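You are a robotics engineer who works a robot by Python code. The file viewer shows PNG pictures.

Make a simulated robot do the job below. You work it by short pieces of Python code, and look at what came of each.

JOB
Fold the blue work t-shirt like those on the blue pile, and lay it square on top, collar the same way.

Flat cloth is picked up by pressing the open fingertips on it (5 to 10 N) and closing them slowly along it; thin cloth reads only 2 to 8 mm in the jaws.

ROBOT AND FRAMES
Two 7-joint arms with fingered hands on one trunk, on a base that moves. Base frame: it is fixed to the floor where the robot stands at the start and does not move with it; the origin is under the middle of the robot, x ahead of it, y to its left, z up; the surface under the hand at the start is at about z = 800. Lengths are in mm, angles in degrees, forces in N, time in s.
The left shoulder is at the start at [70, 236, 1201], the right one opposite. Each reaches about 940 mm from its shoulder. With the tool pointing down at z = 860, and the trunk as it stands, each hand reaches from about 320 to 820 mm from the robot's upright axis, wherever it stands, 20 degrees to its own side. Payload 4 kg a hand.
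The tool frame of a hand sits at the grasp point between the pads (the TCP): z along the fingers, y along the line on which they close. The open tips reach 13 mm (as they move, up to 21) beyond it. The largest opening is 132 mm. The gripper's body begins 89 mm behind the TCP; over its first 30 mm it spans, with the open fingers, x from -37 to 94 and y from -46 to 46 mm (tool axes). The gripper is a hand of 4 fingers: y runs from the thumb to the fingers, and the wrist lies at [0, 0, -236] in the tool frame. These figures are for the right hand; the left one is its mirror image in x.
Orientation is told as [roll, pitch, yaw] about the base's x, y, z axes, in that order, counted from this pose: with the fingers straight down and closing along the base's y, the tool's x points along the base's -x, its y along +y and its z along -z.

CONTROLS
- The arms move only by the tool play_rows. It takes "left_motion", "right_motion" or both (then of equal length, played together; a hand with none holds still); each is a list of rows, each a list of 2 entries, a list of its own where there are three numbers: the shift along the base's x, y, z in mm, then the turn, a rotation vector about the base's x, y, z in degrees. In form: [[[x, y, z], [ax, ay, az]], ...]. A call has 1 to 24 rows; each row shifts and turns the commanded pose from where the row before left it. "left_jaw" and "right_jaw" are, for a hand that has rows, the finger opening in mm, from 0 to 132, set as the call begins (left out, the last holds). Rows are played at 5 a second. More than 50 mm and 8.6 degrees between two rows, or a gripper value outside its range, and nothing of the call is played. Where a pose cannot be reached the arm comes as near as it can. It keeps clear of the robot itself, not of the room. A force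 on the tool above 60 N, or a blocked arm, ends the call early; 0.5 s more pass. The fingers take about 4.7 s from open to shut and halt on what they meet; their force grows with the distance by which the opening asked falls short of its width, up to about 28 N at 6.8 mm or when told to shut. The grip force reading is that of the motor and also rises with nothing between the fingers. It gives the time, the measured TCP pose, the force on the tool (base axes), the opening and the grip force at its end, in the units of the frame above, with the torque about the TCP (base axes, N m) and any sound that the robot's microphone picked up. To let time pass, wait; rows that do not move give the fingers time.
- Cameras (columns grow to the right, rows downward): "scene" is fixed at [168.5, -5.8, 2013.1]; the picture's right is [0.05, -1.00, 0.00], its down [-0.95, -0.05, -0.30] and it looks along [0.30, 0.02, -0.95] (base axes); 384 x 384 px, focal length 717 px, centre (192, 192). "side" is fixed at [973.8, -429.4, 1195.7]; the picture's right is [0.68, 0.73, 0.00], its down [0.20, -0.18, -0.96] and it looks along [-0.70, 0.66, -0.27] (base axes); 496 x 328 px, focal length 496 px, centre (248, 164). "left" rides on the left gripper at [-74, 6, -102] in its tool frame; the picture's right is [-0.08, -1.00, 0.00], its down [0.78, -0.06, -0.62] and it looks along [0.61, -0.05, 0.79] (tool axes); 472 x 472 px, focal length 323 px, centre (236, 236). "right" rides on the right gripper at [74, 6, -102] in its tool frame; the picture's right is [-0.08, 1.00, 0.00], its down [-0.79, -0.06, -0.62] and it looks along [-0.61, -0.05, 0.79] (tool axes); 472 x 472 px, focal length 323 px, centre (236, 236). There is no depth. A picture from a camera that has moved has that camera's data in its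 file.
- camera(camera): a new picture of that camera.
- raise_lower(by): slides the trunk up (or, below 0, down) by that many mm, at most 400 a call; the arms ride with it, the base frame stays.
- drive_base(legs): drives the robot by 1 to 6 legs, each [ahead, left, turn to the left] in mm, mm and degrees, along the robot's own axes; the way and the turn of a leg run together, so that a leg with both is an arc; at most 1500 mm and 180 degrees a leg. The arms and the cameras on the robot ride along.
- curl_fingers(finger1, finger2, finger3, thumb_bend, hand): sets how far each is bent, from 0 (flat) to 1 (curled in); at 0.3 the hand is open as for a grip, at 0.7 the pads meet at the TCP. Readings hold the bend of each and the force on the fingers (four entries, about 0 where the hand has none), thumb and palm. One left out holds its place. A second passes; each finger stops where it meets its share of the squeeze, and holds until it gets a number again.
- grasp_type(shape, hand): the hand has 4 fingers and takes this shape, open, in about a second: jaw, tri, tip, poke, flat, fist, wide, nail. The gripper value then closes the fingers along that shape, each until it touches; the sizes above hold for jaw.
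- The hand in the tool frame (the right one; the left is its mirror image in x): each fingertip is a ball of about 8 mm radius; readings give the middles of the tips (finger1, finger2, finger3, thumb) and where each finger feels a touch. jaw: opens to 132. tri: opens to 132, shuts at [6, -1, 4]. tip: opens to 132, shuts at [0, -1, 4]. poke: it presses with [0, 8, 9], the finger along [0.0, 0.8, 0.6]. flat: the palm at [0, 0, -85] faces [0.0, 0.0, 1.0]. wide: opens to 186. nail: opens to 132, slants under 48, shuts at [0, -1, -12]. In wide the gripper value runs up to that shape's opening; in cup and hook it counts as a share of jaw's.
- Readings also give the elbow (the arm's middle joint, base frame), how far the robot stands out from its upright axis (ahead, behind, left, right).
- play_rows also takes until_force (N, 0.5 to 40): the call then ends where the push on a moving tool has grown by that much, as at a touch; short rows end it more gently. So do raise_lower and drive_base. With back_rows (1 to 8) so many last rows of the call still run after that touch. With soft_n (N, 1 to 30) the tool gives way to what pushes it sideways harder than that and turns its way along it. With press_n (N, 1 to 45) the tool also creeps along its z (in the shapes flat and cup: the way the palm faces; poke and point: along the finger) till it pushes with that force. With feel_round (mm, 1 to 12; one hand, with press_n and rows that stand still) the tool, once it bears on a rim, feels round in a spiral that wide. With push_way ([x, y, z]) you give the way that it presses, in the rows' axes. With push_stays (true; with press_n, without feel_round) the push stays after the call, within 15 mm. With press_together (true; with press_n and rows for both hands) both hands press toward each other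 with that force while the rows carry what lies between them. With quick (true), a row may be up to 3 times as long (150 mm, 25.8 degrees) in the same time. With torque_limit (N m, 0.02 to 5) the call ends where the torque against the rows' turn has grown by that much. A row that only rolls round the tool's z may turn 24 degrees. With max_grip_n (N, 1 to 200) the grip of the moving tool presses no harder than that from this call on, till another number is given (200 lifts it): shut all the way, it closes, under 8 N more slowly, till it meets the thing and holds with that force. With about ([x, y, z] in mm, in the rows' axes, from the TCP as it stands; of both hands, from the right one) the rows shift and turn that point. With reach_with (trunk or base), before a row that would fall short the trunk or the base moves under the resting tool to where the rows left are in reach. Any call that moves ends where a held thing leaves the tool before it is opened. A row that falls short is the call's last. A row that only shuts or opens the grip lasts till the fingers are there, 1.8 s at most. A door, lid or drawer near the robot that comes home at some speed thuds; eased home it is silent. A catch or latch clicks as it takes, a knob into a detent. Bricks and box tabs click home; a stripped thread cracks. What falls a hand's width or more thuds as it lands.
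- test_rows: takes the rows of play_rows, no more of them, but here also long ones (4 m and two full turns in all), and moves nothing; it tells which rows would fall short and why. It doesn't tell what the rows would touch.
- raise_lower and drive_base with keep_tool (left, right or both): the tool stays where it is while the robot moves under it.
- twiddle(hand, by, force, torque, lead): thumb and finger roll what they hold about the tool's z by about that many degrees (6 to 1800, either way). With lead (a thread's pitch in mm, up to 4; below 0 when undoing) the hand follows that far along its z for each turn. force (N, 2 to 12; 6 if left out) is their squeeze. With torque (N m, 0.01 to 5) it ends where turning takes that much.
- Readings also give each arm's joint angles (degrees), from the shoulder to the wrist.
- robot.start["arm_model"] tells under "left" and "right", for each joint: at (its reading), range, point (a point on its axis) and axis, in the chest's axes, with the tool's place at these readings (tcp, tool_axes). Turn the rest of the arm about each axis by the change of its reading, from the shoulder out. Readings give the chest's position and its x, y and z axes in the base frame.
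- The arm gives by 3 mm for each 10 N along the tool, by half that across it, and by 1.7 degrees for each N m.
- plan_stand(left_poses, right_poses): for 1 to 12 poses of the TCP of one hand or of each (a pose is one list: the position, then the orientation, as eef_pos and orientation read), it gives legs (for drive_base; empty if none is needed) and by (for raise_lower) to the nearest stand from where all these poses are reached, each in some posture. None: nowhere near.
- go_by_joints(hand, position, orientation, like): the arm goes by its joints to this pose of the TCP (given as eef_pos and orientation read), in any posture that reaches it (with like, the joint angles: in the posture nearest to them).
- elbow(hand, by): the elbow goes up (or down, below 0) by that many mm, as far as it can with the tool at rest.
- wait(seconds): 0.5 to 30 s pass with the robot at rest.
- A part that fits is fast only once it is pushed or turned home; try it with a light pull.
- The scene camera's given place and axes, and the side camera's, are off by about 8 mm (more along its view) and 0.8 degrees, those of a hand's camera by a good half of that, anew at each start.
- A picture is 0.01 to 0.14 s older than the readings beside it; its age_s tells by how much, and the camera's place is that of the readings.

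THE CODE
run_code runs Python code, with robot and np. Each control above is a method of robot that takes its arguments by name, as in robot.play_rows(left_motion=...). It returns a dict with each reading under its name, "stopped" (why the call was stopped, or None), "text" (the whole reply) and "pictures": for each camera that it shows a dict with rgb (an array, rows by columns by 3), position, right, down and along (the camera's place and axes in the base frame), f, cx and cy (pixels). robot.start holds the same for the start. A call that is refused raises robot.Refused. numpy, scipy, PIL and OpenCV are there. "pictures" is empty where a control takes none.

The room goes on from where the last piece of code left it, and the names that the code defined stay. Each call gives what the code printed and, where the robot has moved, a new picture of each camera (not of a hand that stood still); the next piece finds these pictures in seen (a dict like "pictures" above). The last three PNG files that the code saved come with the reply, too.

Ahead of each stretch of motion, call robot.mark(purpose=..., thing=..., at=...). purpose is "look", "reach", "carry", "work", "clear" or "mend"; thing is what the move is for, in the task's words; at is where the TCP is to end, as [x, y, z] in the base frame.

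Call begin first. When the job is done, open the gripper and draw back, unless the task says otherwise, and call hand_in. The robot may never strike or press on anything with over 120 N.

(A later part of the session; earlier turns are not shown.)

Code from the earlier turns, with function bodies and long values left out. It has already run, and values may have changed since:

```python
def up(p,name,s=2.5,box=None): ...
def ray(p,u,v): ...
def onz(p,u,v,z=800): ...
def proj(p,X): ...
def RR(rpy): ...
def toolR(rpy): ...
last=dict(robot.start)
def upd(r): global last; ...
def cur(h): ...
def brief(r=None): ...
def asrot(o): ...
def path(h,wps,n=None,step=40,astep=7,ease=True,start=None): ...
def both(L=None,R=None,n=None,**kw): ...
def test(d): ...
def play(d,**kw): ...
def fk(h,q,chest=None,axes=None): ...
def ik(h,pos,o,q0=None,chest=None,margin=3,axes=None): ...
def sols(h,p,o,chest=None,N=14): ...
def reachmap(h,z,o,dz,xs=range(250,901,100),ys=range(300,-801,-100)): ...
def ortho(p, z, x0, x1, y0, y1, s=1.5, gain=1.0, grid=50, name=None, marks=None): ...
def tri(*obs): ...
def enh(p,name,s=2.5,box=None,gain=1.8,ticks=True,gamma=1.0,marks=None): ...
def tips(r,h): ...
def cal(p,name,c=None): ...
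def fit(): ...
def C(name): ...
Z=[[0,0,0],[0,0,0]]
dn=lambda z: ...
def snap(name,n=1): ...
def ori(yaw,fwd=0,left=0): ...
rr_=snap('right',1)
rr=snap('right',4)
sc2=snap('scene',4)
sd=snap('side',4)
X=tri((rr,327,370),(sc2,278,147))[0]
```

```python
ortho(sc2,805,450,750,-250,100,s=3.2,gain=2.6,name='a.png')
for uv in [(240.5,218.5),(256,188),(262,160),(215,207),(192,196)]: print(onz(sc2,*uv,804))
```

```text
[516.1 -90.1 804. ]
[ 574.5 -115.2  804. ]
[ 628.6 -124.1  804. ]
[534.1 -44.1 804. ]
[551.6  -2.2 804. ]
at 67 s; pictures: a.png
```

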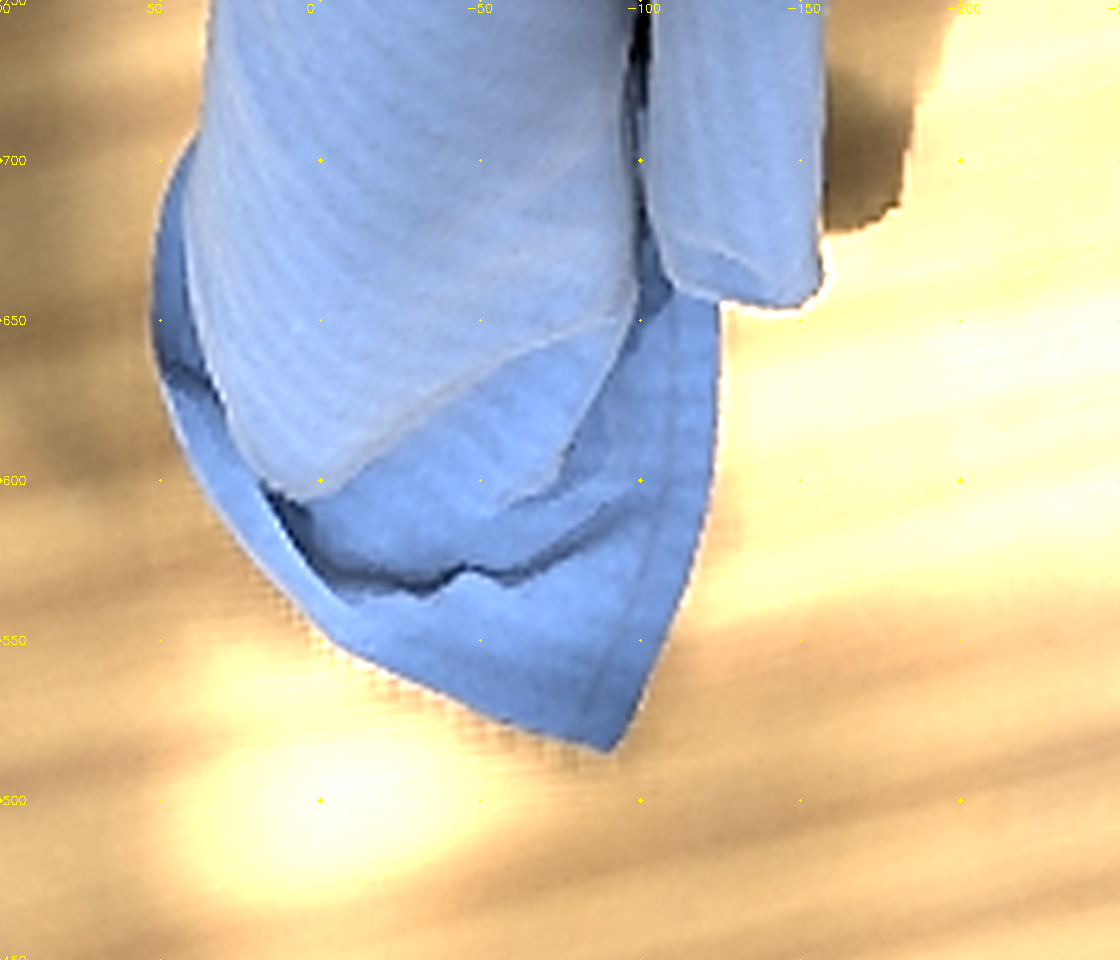

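```python
robot.mark(purpose='reach',thing='blue work t-shirt (hem corner)',at=[533,-75,815])
d=both(R=[([560,-200,885],ori(72)),([533,-78,845],ori(67)),([533,-75,824],ori(67))],step=30)
r=play(d,right_jaw=50)
r=play({'right_motion':[dn(-3)]*6},until_force=4)
rr=snap('right',1)
enh(rr,'a.png',2.2,None,2.6,gamma=0.9,marks=[cur('right')[0]-[0,0,12]])
```

```text
t 70.1 stopped None
  left [679.6, -20.3, 1400.2] [-37.1, 23.5, 81.8] F [-0.5, 0.3, -1.2] open 0.0 grip 27.7 J [128.2, 19.5, -95.1, 78.9, -64.7, 13.3, -19.9]
  right [533.0, -74.1, 824.1] [0.1, 0.2, 66.9] F [-0.3, 0.2, -0.3] open 48.6 grip 0.0 J [81.3, 14.4, -113.2, 79.0, -63.7, -3.8, -1.5]
t 71.6 stopped stopped in row 5 (right hand): the force on the tool changed by as much as was asked; the commanded pose now lies on the row's line, as far along as the tool got
  left [679.5, -20.4, 1400.0] [-37.1, 23.5, 81.8] F [-0.1, 0.0, -1.2] open 0.0 grip 28.3 J [128.1, 19.5, -95.1, 78.9, -64.7, 13.4, -20.0]
  right [532.5, -73.9, 816.3] [0.0, 0.2, 67.0] F [-0.2, 0.1, 0.6] open 49.2 grip 0.1 J [80.4, 14.1, -113.5, 78.1, -63.0, -4.2, -2.0]
at 72 s; pictures: scene, right, side, a.png
```

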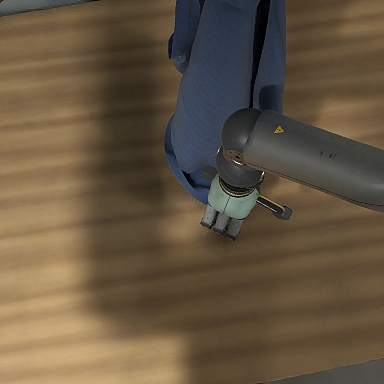

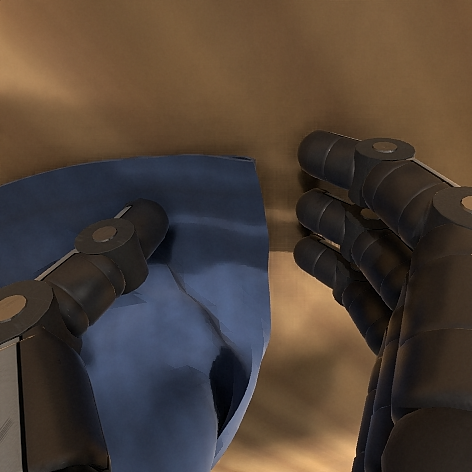

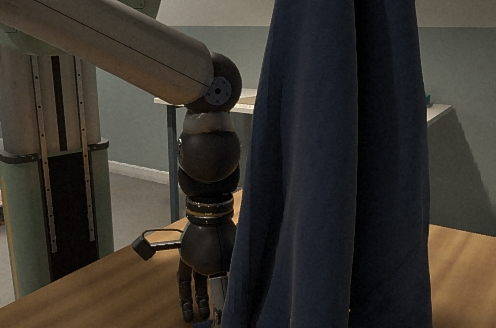

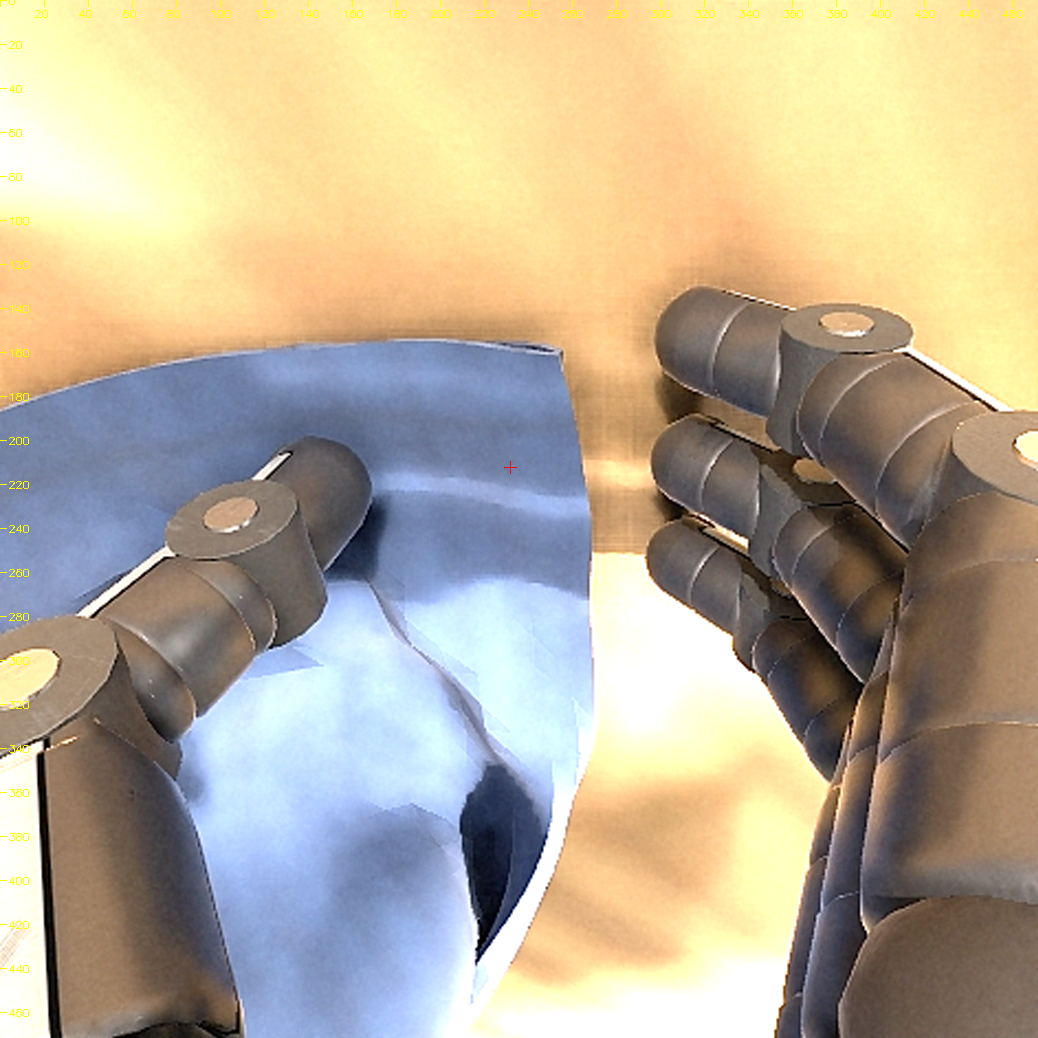

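```python
r=play({'right_motion':[Z]*12},right_jaw=0,press_n=5)
print(r['right_fingertips'])
```

```text
t 77.6 stopped None
  left [679.1, -20.3, 1400.5] [-37.1, 23.5, 81.8] F [0.0, 0.1, -1.0] open 0.0 grip 28.3 J [128.1, 19.5, -95.1, 78.9, -64.7, 13.4, -20.0]
  right [533.2, -74.1, 816.2] [0.0, 0.1, 66.9] F [0.7, -0.2, 6.6] open 0.0 grip 28.5 J [80.4, 14.1, -113.4, 77.8, -63.0, -4.1, -2.2]
[[23.3, -9.5, -2.3], [0.1, 10.4, 7.3], [-22.4, -13.9, -1.8], [0.0, -5.6, 1.4]]
at 78 s; pictures: scene, right, side
```

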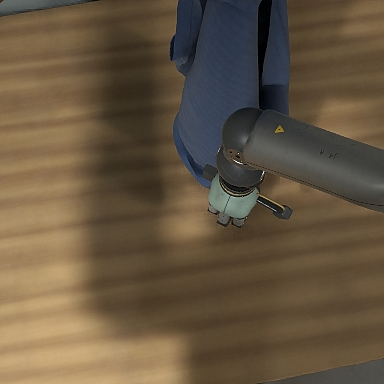

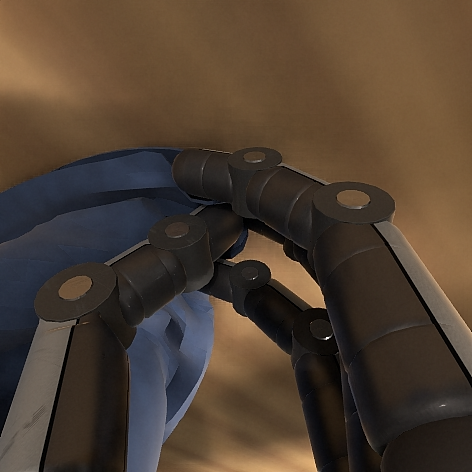

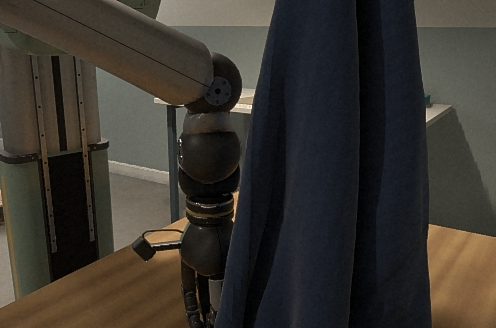

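```python
d=both(L=[([560,110,1350],ori(90,25,-35)),([450,215,1270],ori(90,10,-30)),([560,255,1060],ori(90,8,-10)),([680,275,900],ori(90,12)),([750,285,845],ori(90,15))],
       R=[([510,-120,880],ori(70)),([450,-200,900],ori(78)),([425,-250,880],ori(85)),([420,-268,865],ori(88)),([420,-270,860],ori(88))],step=40)
r=test(d); print(len(d['left_motion']))
def dist(d):
    a=cur('left')[0]+np.cumsum([m[0] for m in d['left_motion']],0); b=cur('right')[0]+np.cumsum([m[0] for m in d['right_motion']],0)
    print(np.linalg.norm(a-b,axis=1).round(0))
dist(d)
```

```text
every row is in reach
left fingertips at the last pose, as now bent (base frame): [[763.0, 308.0, 850.0], [744.0, 285.0, 836.0], [754.0, 262.0, 844.0], [760.0, 285.0, 846.0]]
right fingertips at the last pose, as now bent (base frame): [[429.0, -294.0, 859.0], [409.0, -270.0, 850.0], [435.0, -248.0, 859.0], [425.0, -271.0, 856.0]]
25
[596. 581. 563. 548. 536. 527. 524. 524. 526. 524. 516. 506. 496. 489.
 487. 490. 499. 511. 526. 545. 566. 590. 616. 636. 646.]
at 78 s; pictures: scene, side
```

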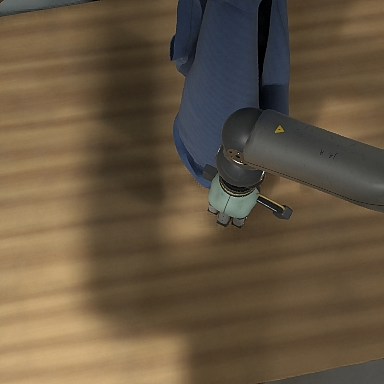

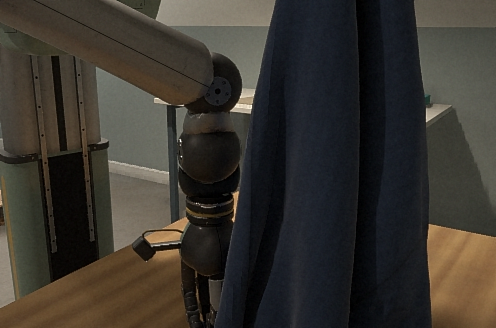

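```python
d=both(L=[([560,120,1350],ori(90,25,-35)),([450,240,1280],ori(90,10,-30))],
       R=[([495,-160,870],ori(74)),([430,-255,890],ori(85))],step=30)
r=test(d); dist(d)
if 'short' not in r['text']:
    robot.mark(purpose='work',thing='blue work t-shirt (spread it)',at=[450,240,1280])
    r=play(d)
```

```text
every row is in reach
left fingertips at the last pose, as now bent (base frame): [[464.0, 261.0, 1272.0], [444.0, 236.0, 1273.0], [453.0, 219.0, 1290.0], [460.0, 239.0, 1280.0]]
right fingertips at the last pose, as now bent (base frame): [[438.0, -280.0, 889.0], [419.0, -255.0, 880.0], [446.0, -234.0, 889.0], [435.0, -256.0, 886.0]]
[598. 587. 575. 566. 560. 558. 559. 563. 569. 576. 586. 598. 612. 624.
 630.]
t 81.2 stopped None
  left [449.7, 240.5, 1279.5] [-10.8, 29.7, 87.0] F [-0.1, 0.1, -0.7] open 0.0 grip 27.5 J [134.7, 70.9, -100.2, 119.5, -77.6, 38.7, -28.7]
  right [429.2, -255.6, 887.1] [-0.3, 0.2, 85.3] F [-0.1, 0.4, -0.5] open 0.0 grip 28.3 J [91.9, 50.0, -118.5, 116.0, -64.8, -10.8, -22.0]
at 81 s; pictures: scene, right, left, side
```

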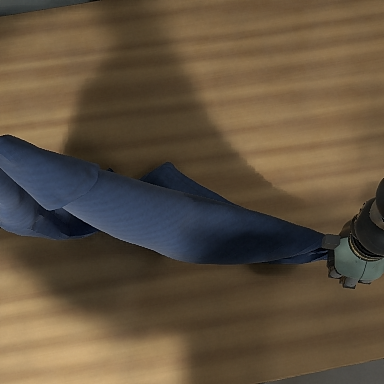

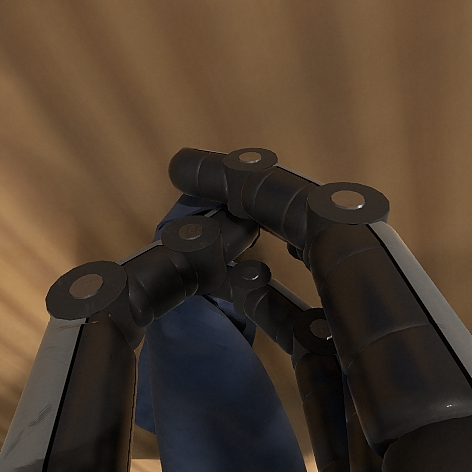

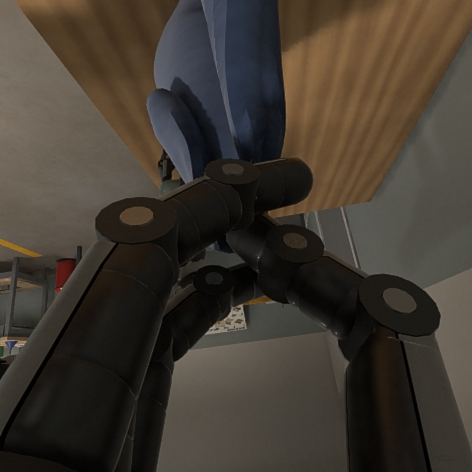

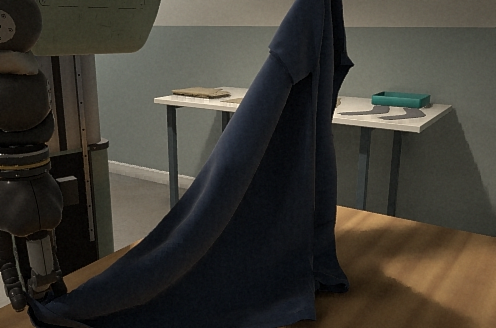

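```python
sd=snap('side',4); sc2=snap('scene',3)
enh(sd,'a.png',3,(0,0,400,328),4.0,gamma=0.95)
enh(sc2,'b.png',3.2,(0,110,384,310),2.6)
```

```text
at 83 s; pictures: a.png, b.png
```

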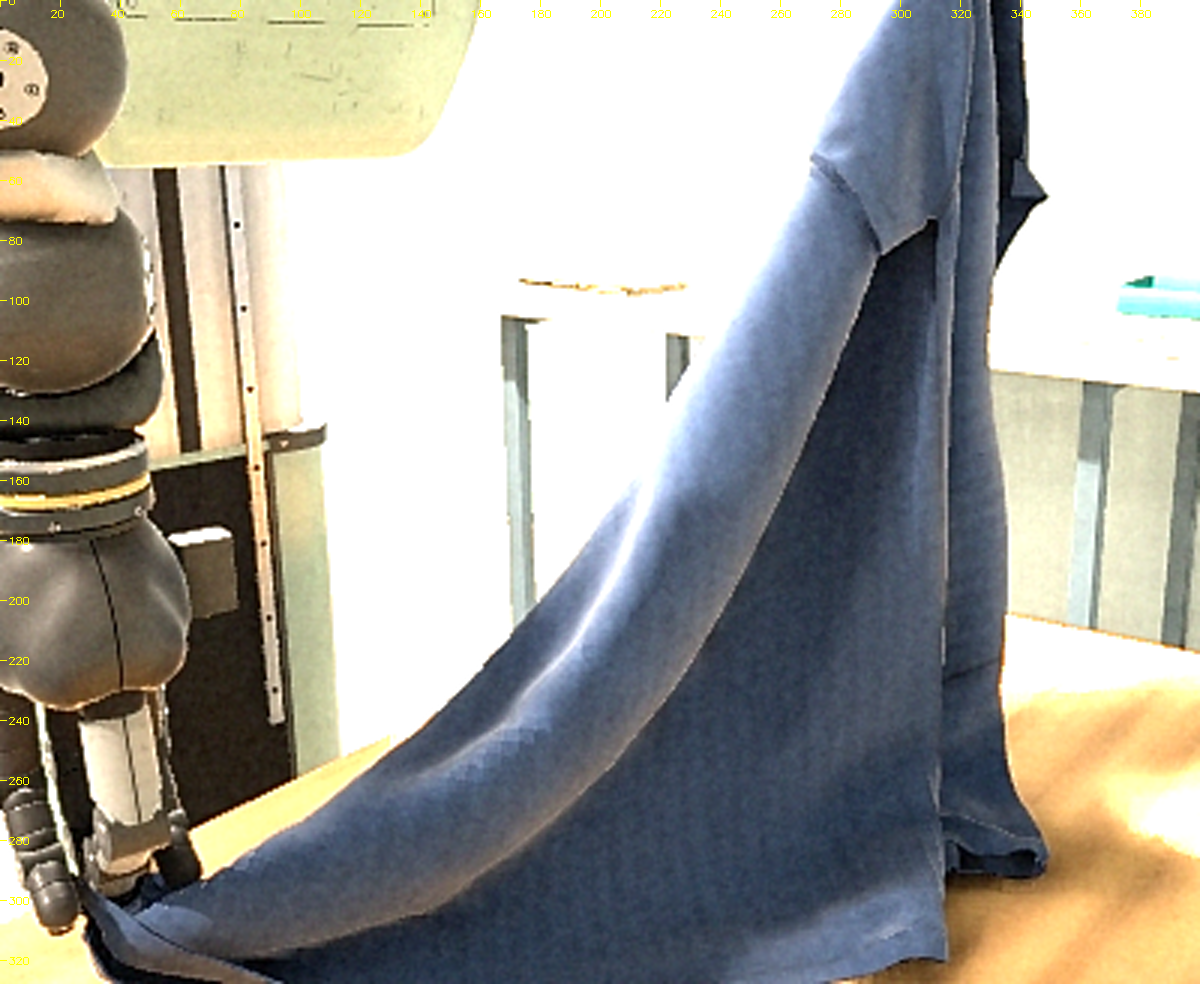

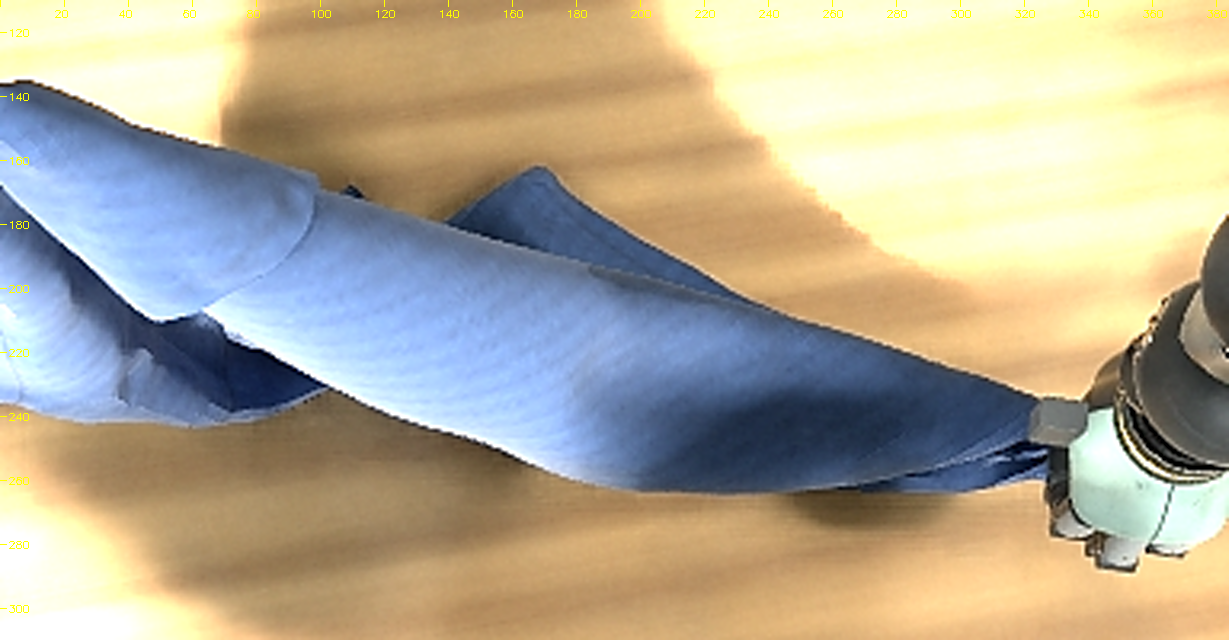

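```python
print('corner A',tri((sc2,168.5,162),(sd,315,320)))
for uv in [(185,177),(210,192),(235,205),(150,172),(140,178)]: print(onz(sc2,*uv,805))
print('B sleeve',tri((sc2,110,168),(sd,348,287)))
d=both(R=[([455,-255,900],ori(80)),([580,-150,930],ori(55)),([610,10,900],ori(40,0,10))],step=35)
r=test(d)
```

```text
corner A (array([610.1,  43.7, 810.9]), [0.2, 0.2])
[586.   12.5 805. ]
[561.  -33.7 805. ]
[539.9 -79.2 805. ]
[591.1  75.7 805. ]
[578.5  92.6 805. ]
B sleeve (array([590.7, 146.7, 812.7]), [0.2, 0.2])
every row is in reach
right fingertips at the last pose, as now bent (base frame): [[600.0, -13.0, 897.0], [602.0, 22.0, 893.0], [637.0, 13.0, 902.0], [610.0, 10.0, 902.0]]
at 83 s; pictures: scene, side
```

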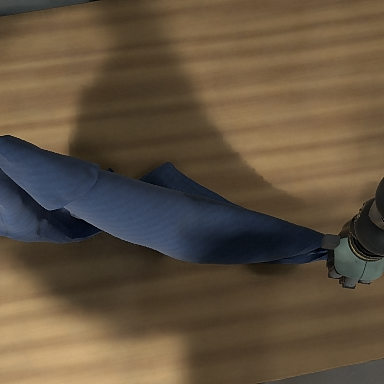

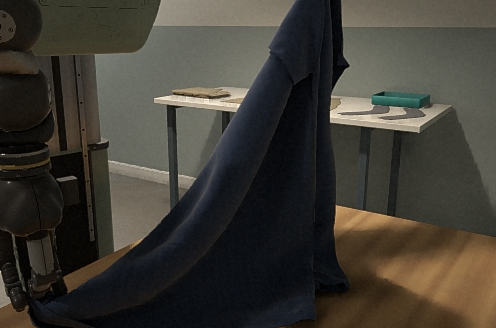

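```python
robot.mark(purpose='clear',thing='blue work t-shirt (near hem corner)',at=[430,-262,860])
r=play({'right_motion':[[[0,-2,-9],[0,0,0]]]*3+[Z]*5},right_jaw=55)
d=both(R=[([450,-275,920],ori(90)),([590,-170,935],ori(115)),([622,5,890],ori(143))],step=38)
r=test(d)
if 'short' not in r['text']:
    robot.mark(purpose='reach',thing='blue work t-shirt (hem corner under the held shoulder)',at=[622,5,890])
    r=play(d)
    rr=snap('right',1)
    enh(rr,'a.png',2.2,None,2.8,gamma=0.9)
```

```text
t 85.0 stopped None
  left [449.5, 240.6, 1279.7] [-10.8, 29.7, 87.0] F [-0.1, 0.3, -0.5] open 0.0 grip 27.5 J [134.7, 70.9, -100.1, 119.5, -77.6, 38.7, -28.7]
  right [429.5, -262.1, 859.8] [-0.3, 0.2, 85.3] F [0.0, 0.1, -0.3] open 54.9 grip 0.1 J [88.6, 49.8, -119.4, 112.9, -61.8, -12.7, -25.0]
every row is in reach
right fingertips at the last pose, as now bent (base frame): [[620.0, -36.0, 885.0], [601.0, -23.0, 885.0], [582.0, -9.0, 885.0], [645.0, 35.0, 886.0]]
t 89.2 stopped None
  left [449.8, 241.4, 1279.9] [-10.8, 29.8, 87.0] F [0.0, 0.5, -0.5] open 0.0 grip 27.9 J [134.6, 71.0, -100.1, 119.8, -77.4, 38.6, -28.4]
  right [622.4, 5.2, 890.6] [0.4, -0.4, 142.6] F [-0.3, 0.3, -0.5] open 54.9 grip 0.2 J [89.2, -7.2, -123.7, 48.8, -63.1, 21.0, -81.3]
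at 89 s; pictures: scene, right, side, a.png
```

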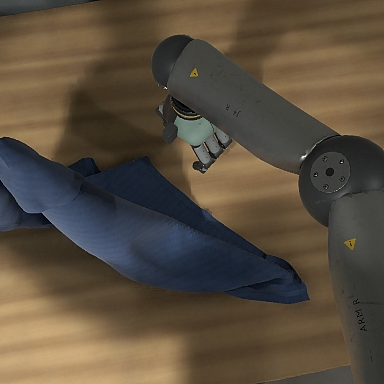

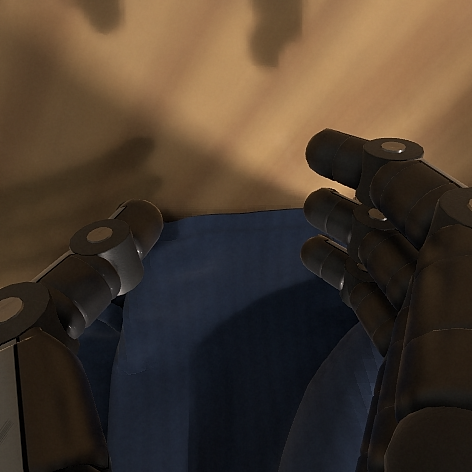

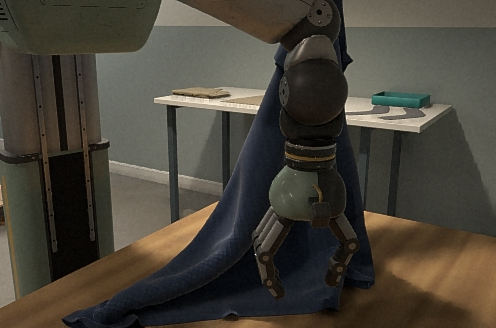

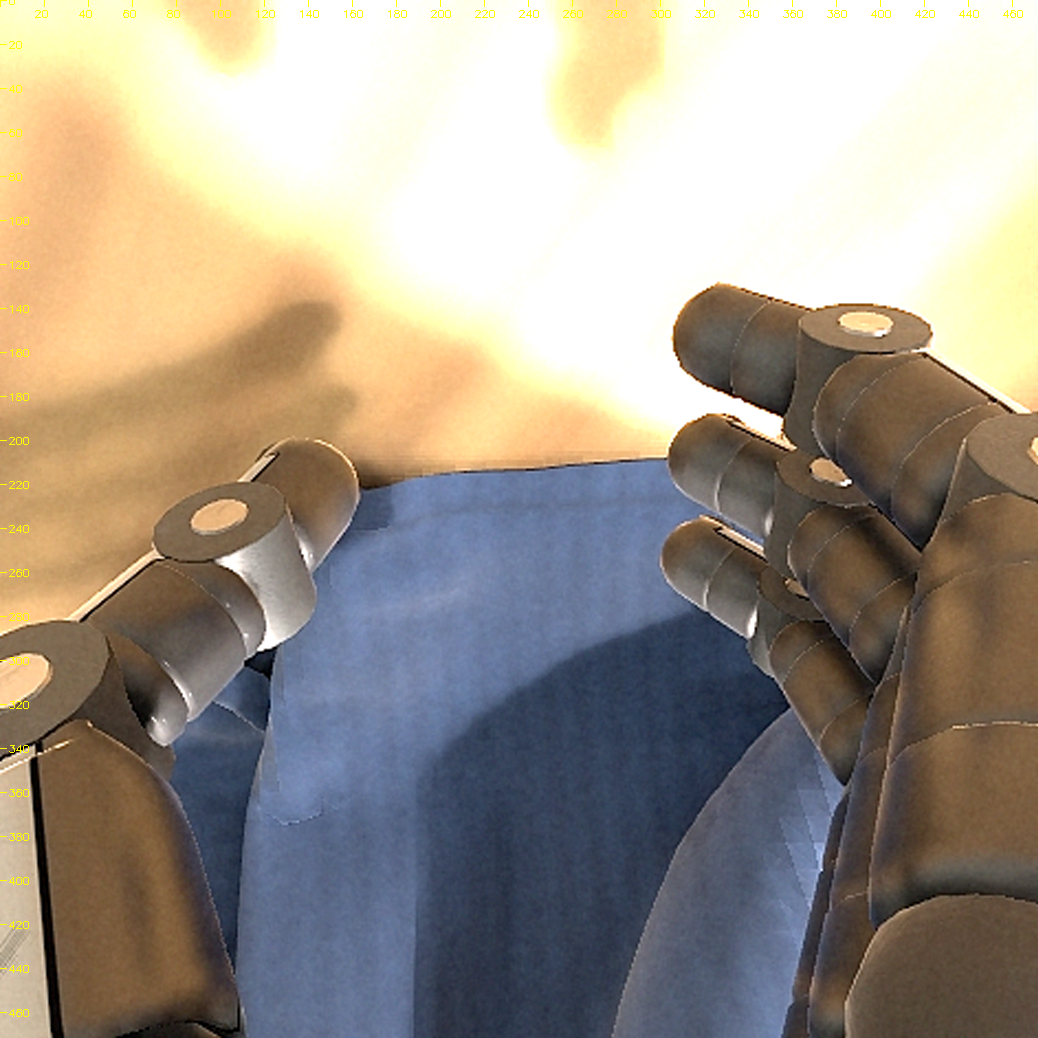

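```python
sc2=snap('scene',3); sd=snap('side',3)
ortho(sc2,805,450,720,-100,250,s=3.2,gain=3,name='a.png')
c=onz(sc2,147,156.5,805); print(c, tri((sc2,147,156.5),(sd,340,316)))
print(onz(rr,165,221,805),onz(rr,300,208,805),onz(rr,123,300,808))
```

```text
[620.2  83.6 805. ] (array([621.2,  84.2, 804. ]), [0.8, 0.8])
[612.6  79.2 805. ] [557.7   2.5 805. ] [583.8 166.8 808. ]
at 89 s; pictures: a.png
```

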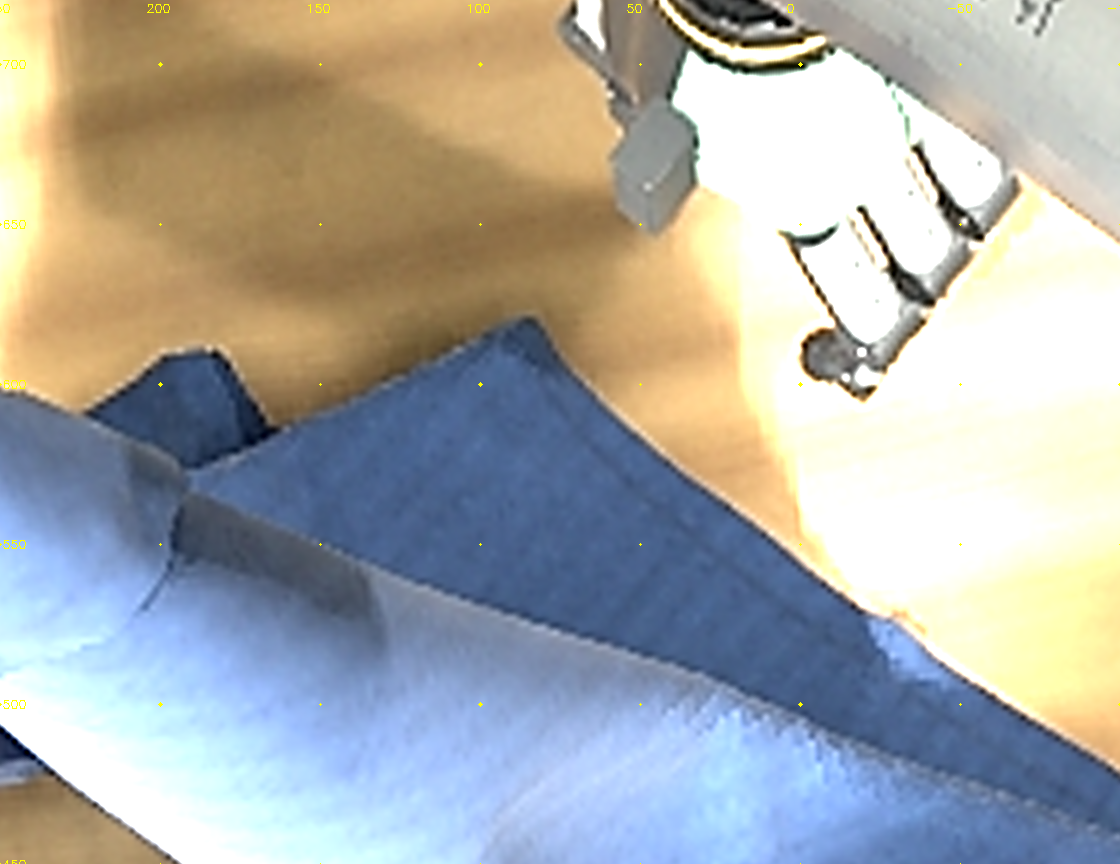

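```python
d=both(R=[([606,80,860],ori(140)),([599,87,824],ori(140))],step=25)
r=test(d)
if 'short' not in r['text']:
    robot.mark(purpose='reach',thing='blue work t-shirt (hem corner under the held shoulder)',at=[599,87,816])
    r=play(d,right_jaw=50)
    r=play({'right_motion':[dn(-3)]*6},until_force=4)
```

```text
right hand would fall short: row 7 (row 7: joint 2, 3 at its end (1 is at the shoulder); short by 11.0 mm and 0.0 degrees; the last pose is in reach with the trunk moved by -50.0 mm; with reach_with the robot looks for a place from which the rows are in reach)
right fingertips at the last pose, as now bent (base frame): [[594.0, 45.0, 818.0], [576.0, 59.0, 818.0], [558.0, 74.0, 818.0], [623.0, 115.0, 820.0]]
at 89 s; pictures: scene, side
```

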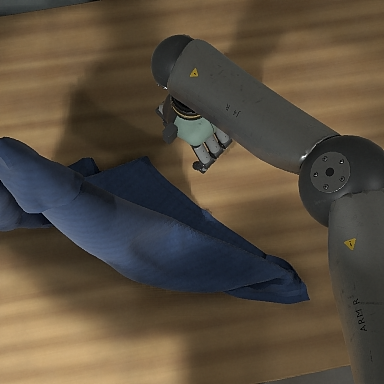

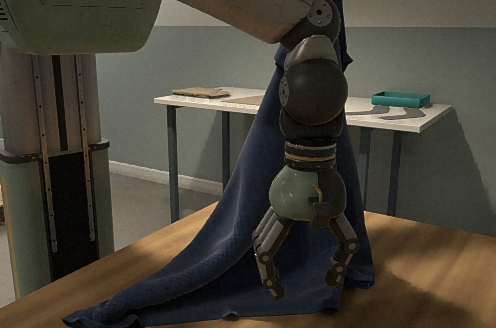

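```python
d=both(R=[([601,85,893],ori(140))],step=25)
r=test(d)
if 'short' not in r['text']:
    robot.mark(purpose='reach',thing='blue work t-shirt (hem corner under the held shoulder)',at=[599,87,816])
    r=play(d,right_jaw=50)
    r=upd(robot.raise_lower(by=-60)); brief(r)
    rr=snap('right',1)
    enh(rr,'a.png',2.2,None,3,gamma=0.9,marks=[[*cur('right')[0][:2],804]])
```

```text
every row is in reach
right fingertips at the last pose, as now bent (base frame): [[596.0, 43.0, 887.0], [578.0, 57.0, 887.0], [560.0, 72.0, 887.0], [625.0, 114.0, 888.0]]
t 91.3 stopped None
  left [449.8, 241.5, 1279.8] [-10.8, 29.7, 87.0] F [-0.1, 0.2, -0.6] open 0.0 grip 27.9 J [134.6, 70.9, -100.1, 119.9, -77.4, 38.5, -28.3]
  right [601.0, 85.3, 892.1] [0.1, 0.0, 140.2] F [-0.1, 0.2, -0.4] open 50.0 grip 0.0 J [86.9, -19.0, -124.5, 38.5, -65.1, 23.5, -76.5]
t 92.6 stopped None
  left [449.5, 241.1, 1220.8] [-10.9, 29.7, 87.0] F [0.2, 0.3, -0.1] open 0.0 grip 28.3 J [134.8, 70.7, -99.9, 119.5, -77.6, 38.8, -28.4]
  right [601.0, 84.4, 832.7] [0.0, 0.0, 140.2] F [0.0, 0.1, -0.3] open 50.0 grip 0.0 J [88.0, -18.8, -126.1, 40.3, -63.6, 24.8, -74.5]
at 93 s; pictures: scene, right, left, side, a.png
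```

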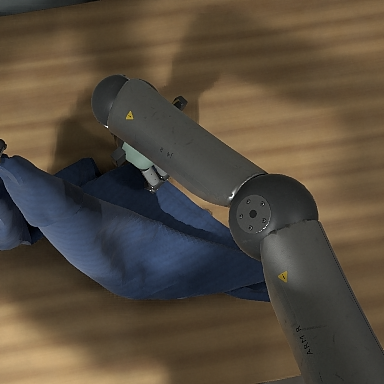

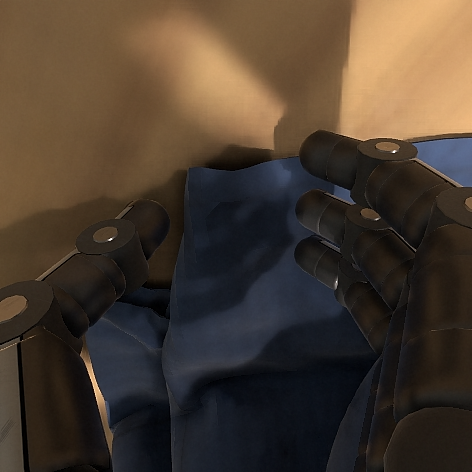

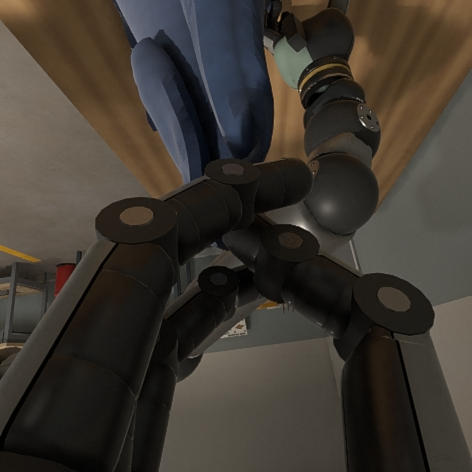

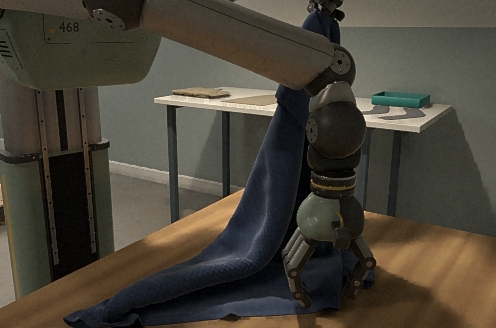

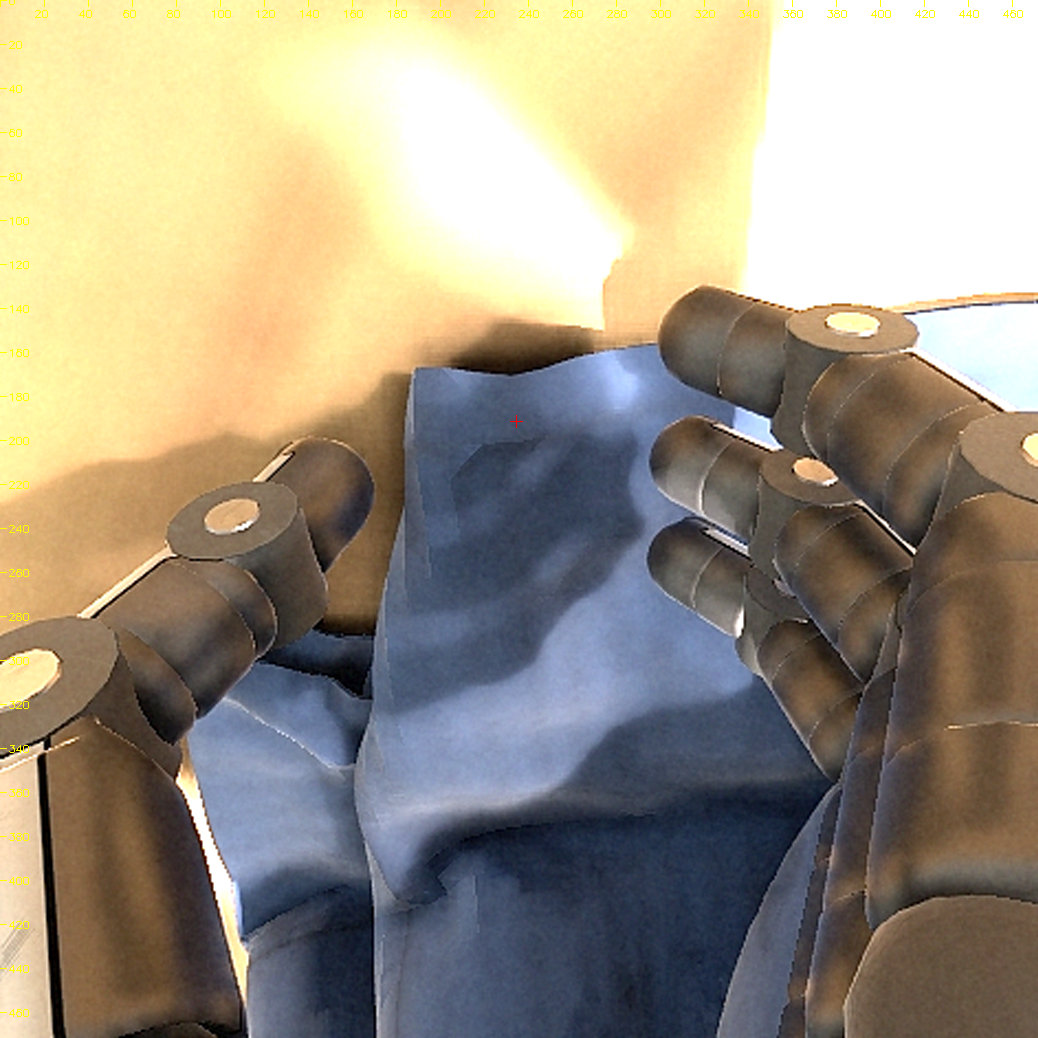

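```python
r=play({'right_motion':[[[-1,4,-5],[0,0,0]],[[-1,3,-5],[0,0,0]]]+[dn(-3)]*5},until_force=4)
if abs(last['right_eef_pos'][2]-815)<5:
    r=play({'right_motion':[Z]*12},right_jaw=0,press_n=5)
    print(r['right_fingertips'])
```

```text
t 95.4 stopped stopped in row 6 (right hand): the force on the tool changed by as much as was asked; the commanded pose now lies on the row's line, as far along as the tool got
  left [449.8, 241.4, 1220.1] [-10.8, 29.7, 87.0] F [0.0, 0.2, -0.1] open 0.0 grip 27.6 J [134.7, 70.6, -100.0, 119.5, -77.6, 38.7, -28.4]
  right [598.9, 92.1, 818.2] [0.2, -0.1, 140.2] F [-0.5, 0.2, 0.6] open 50.0 grip 0.1 J [85.6, -21.5, -128.7, 35.6, -62.8, 26.6, -75.0]
t 101.5 stopped None
  left [449.5, 241.7, 1220.4] [-10.9, 29.7, 87.0] F [0.3, -0.1, -0.1] open 0.0 grip 28.1 J [134.7, 70.6, -100.0, 119.5, -77.6, 38.7, -28.4]
  right [599.2, 92.2, 817.0] [0.1, 0.0, 140.3] F [-1.5, 0.5, 7.1] open 0.0 grip 28.3 J [85.3, -21.8, -129.2, 35.0, -62.5, 26.9, -75.2]
[[23.1, -9.7, -1.8], [-0.8, 11.5, 5.5], [-22.3, -0.4, 2.9], [0.3, -6.5, 3.9]]
at 102 s; pictures: scene, right, side
```

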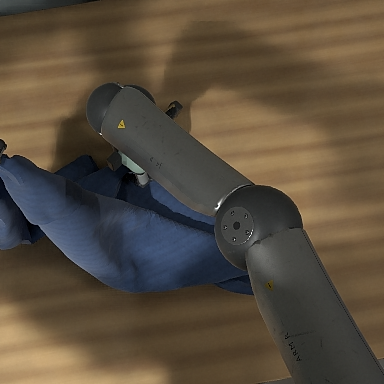

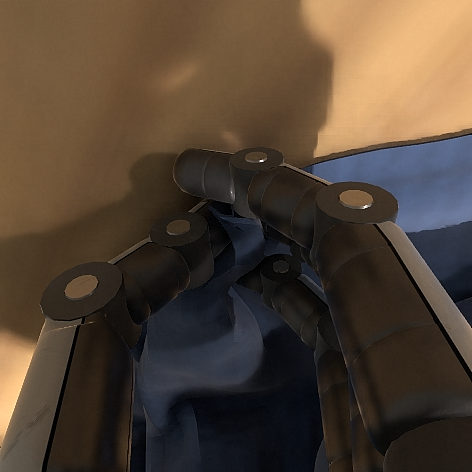

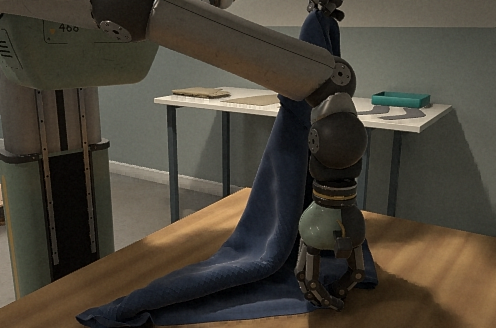

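```python
q0=last['left_joint angles']
for dz in (0,100,185):
  ch=np.array(last['chest position'])+[0,0,dz]
  for x in (280,340,400):
    best=[]
    for fw in (-15,0,15,30,45,60):
        for lf in (0,-15,-30,-45,-60):
            q,e=ik('left',np.array([x,250,1350.]),ori(90,fw,lf),q0=q0,chest=ch,margin=2)
            if e<2: best.append((fw,lf))
    print(dz,x,best)
```

```text
0 280 [(-15, -60), (0, -60), (15, -60), (30, -45), (30, -60)]
0 340 [(-15, -60), (0, -45), (0, -60), (15, -45), (15, -60), (30, -45), (30, -60)]
0 400 [(-15, -45), (-15, -60), (0, -45), (0, -60), (15, -30), (15, -45), (15, -60), (30, -30), (30, -45), (30, -60), (45, -30), (45, -45), (45, -60)]
100 280 [(-15, -60), (0, -45), (0, -60), (15, -60)]
100 340 [(-15, 0), (-15, -15), (-15, -30), (-15, -45), (-15, -60), (0, -15), (0, -30), (0, -45), (0, -60), (15, -30), (15, -45), (15, -60)]
100 400 [(-15, 0), (-15, -15), (-15, -30), (-15, -45), (-15, -60), (0, 0), (0, -15), (0, -30), (0, -45), (0, -60), (15, 0), (15, -15), (15, -30), (15, -45), (15, -60), (30, 0), (30, -15), (30, -30), (30, -45), (30, -60)]
185 280 [(-15, 0), (-15, -15), (-15, -30), (-15, -45), (-15, -60), (0, -45), (0, -60)]
185 340 [(-15, 0), (-15, -15), (-15, -30), (-15, -45), (-15, -60), (0, 0), (0, -15), (0, -30), (0, -45), (0, -60), (15, -45), (15, -60)]
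185 400 [(-15, 0), (-15, -15), (-15, -30), (-15, -45), (-15, -60), (0, 0), (0, -15), (0, -30), (0, -45), (0, -60), (15, 0), (15, -15), (15, -30), (15, -45), (15, -60), (30, -45), (30, -60)]
at 102 s; pictures: none, as the robot has not moved
```

```python
d=both(L=[([450,240,1200],ori(90,5,-15)),([450,235,1185],ori(90,5,-10))],R=[([560,-40,950],ori(120)),([450,-255,1185],ori(90,5,10))],step=32)
r=test(d); dist(d)
if 'short' not in r['text']:
    robot.mark(purpose='work',thing='blue work t-shirt (hang it from one side)',at=[450,-255,1370])
    r=play(d)
    r=upd(robot.raise_lower(by=185)); brief(r)
```

```text
every row is in reach
left fingertips at the last pose, as now bent (base frame): [[465.0, 257.0, 1184.0], [439.0, 232.0, 1174.0], [462.0, 211.0, 1191.0], [453.0, 234.0, 1186.0]]
right fingertips at the last pose, as now bent (base frame): [[459.0, -278.0, 1181.0], [438.0, -254.0, 1176.0], [450.0, -232.0, 1183.0], [456.0, -255.0, 1180.0]]
[450. 441. 430. 420. 412. 406. 402. 400. 400. 402. 406. 413. 421. 432.
 443. 456. 471. 483. 490.]
t 105.8 stopped None
  left [450.0, 233.5, 1184.8] [-4.9, 10.0, 89.6] F [-0.1, -0.3, -0.1] open 0.0 grip 27.8 J [146.0, 52.6, -118.7, 120.0, -77.2, 36.4, -23.2]
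  right [449.3, -257.3, 1182.3] [-5.4, -10.0, 90.2] F [-0.1, 0.5, -1.5] open 0.0 grip 27.5 J [148.0, 55.4, -121.4, 119.9, -78.6, 35.7, -26.9]
t 108.7 stopped None
  left [450.4, 233.4, 1368.9] [-4.9, 10.0, 89.6] F [0.2, -0.6, 0.0] open 0.0 grip 28.7 J [146.4, 52.5, -119.1, 120.0, -76.9, 36.6, -23.1]
  right [449.7, -256.7, 1366.4] [-5.3, -9.9, 90.3] F [-0.1, 0.3, -1.1] open 0.0 grip 27.9 J [148.5, 55.1, -122.0, 120.0, -78.2, 35.9, -26.7]
at 109 s; pictures: scene, right, left, side
```

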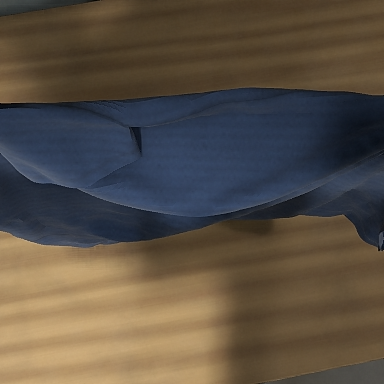

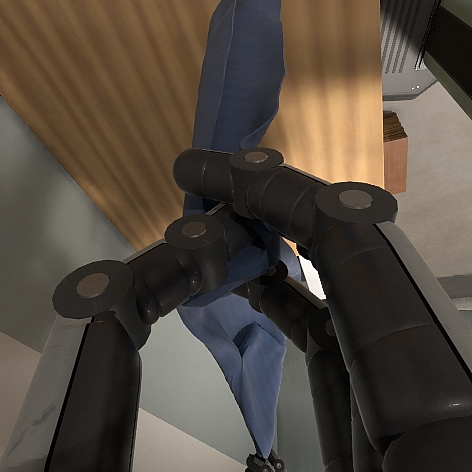

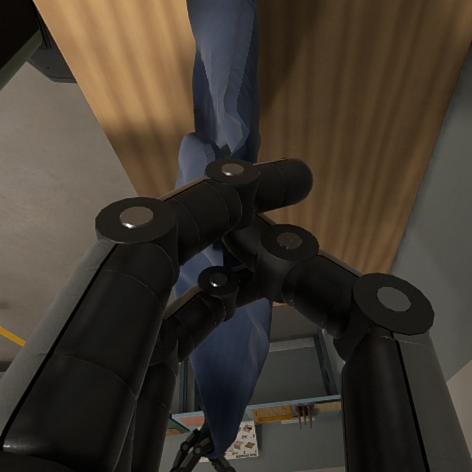

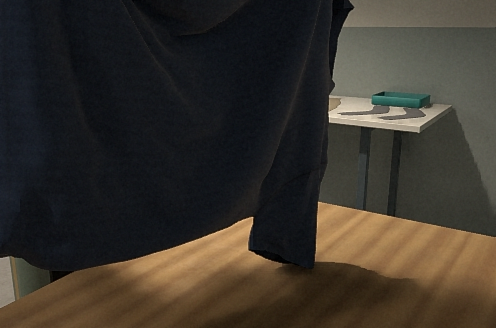

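```python
robot.mark(purpose='work',thing='blue work t-shirt (draw the side taut)',at=[450,-295,1370])
r=play({'left_motion':[[[0,4,0],[0,0,0]]]*10,'right_motion':[[[0,-4,0],[0,0,0]]]*10},until_force=2.5)
sd=snap('side',5); sc2=snap('scene',3)
enh(sd,'a.png',3,(0,0,400,328),4.5,gamma=0.95)
enh(sc2,'b.png',3.2,(0,70,384,290),2.6)
```

```text
t 112.3 stopped None
  left [450.7, 273.4, 1370.0] [-4.9, 10.1, 89.6] F [0.5, -0.9, -0.2] open 0.0 grip 28.5 J [151.3, 55.7, -126.0, 118.4, -78.5, 37.1, -30.5]
  right [449.7, -294.9, 1367.0] [-5.3, -9.9, 90.3] F [-0.1, 0.8, -1.2] open 0.0 grip 28.2 J [150.1, 59.1, -124.3, 117.7, -82.6, 35.2, -34.5]
at 113 s; pictures: scene, right, left, side, a.png, b.png
```

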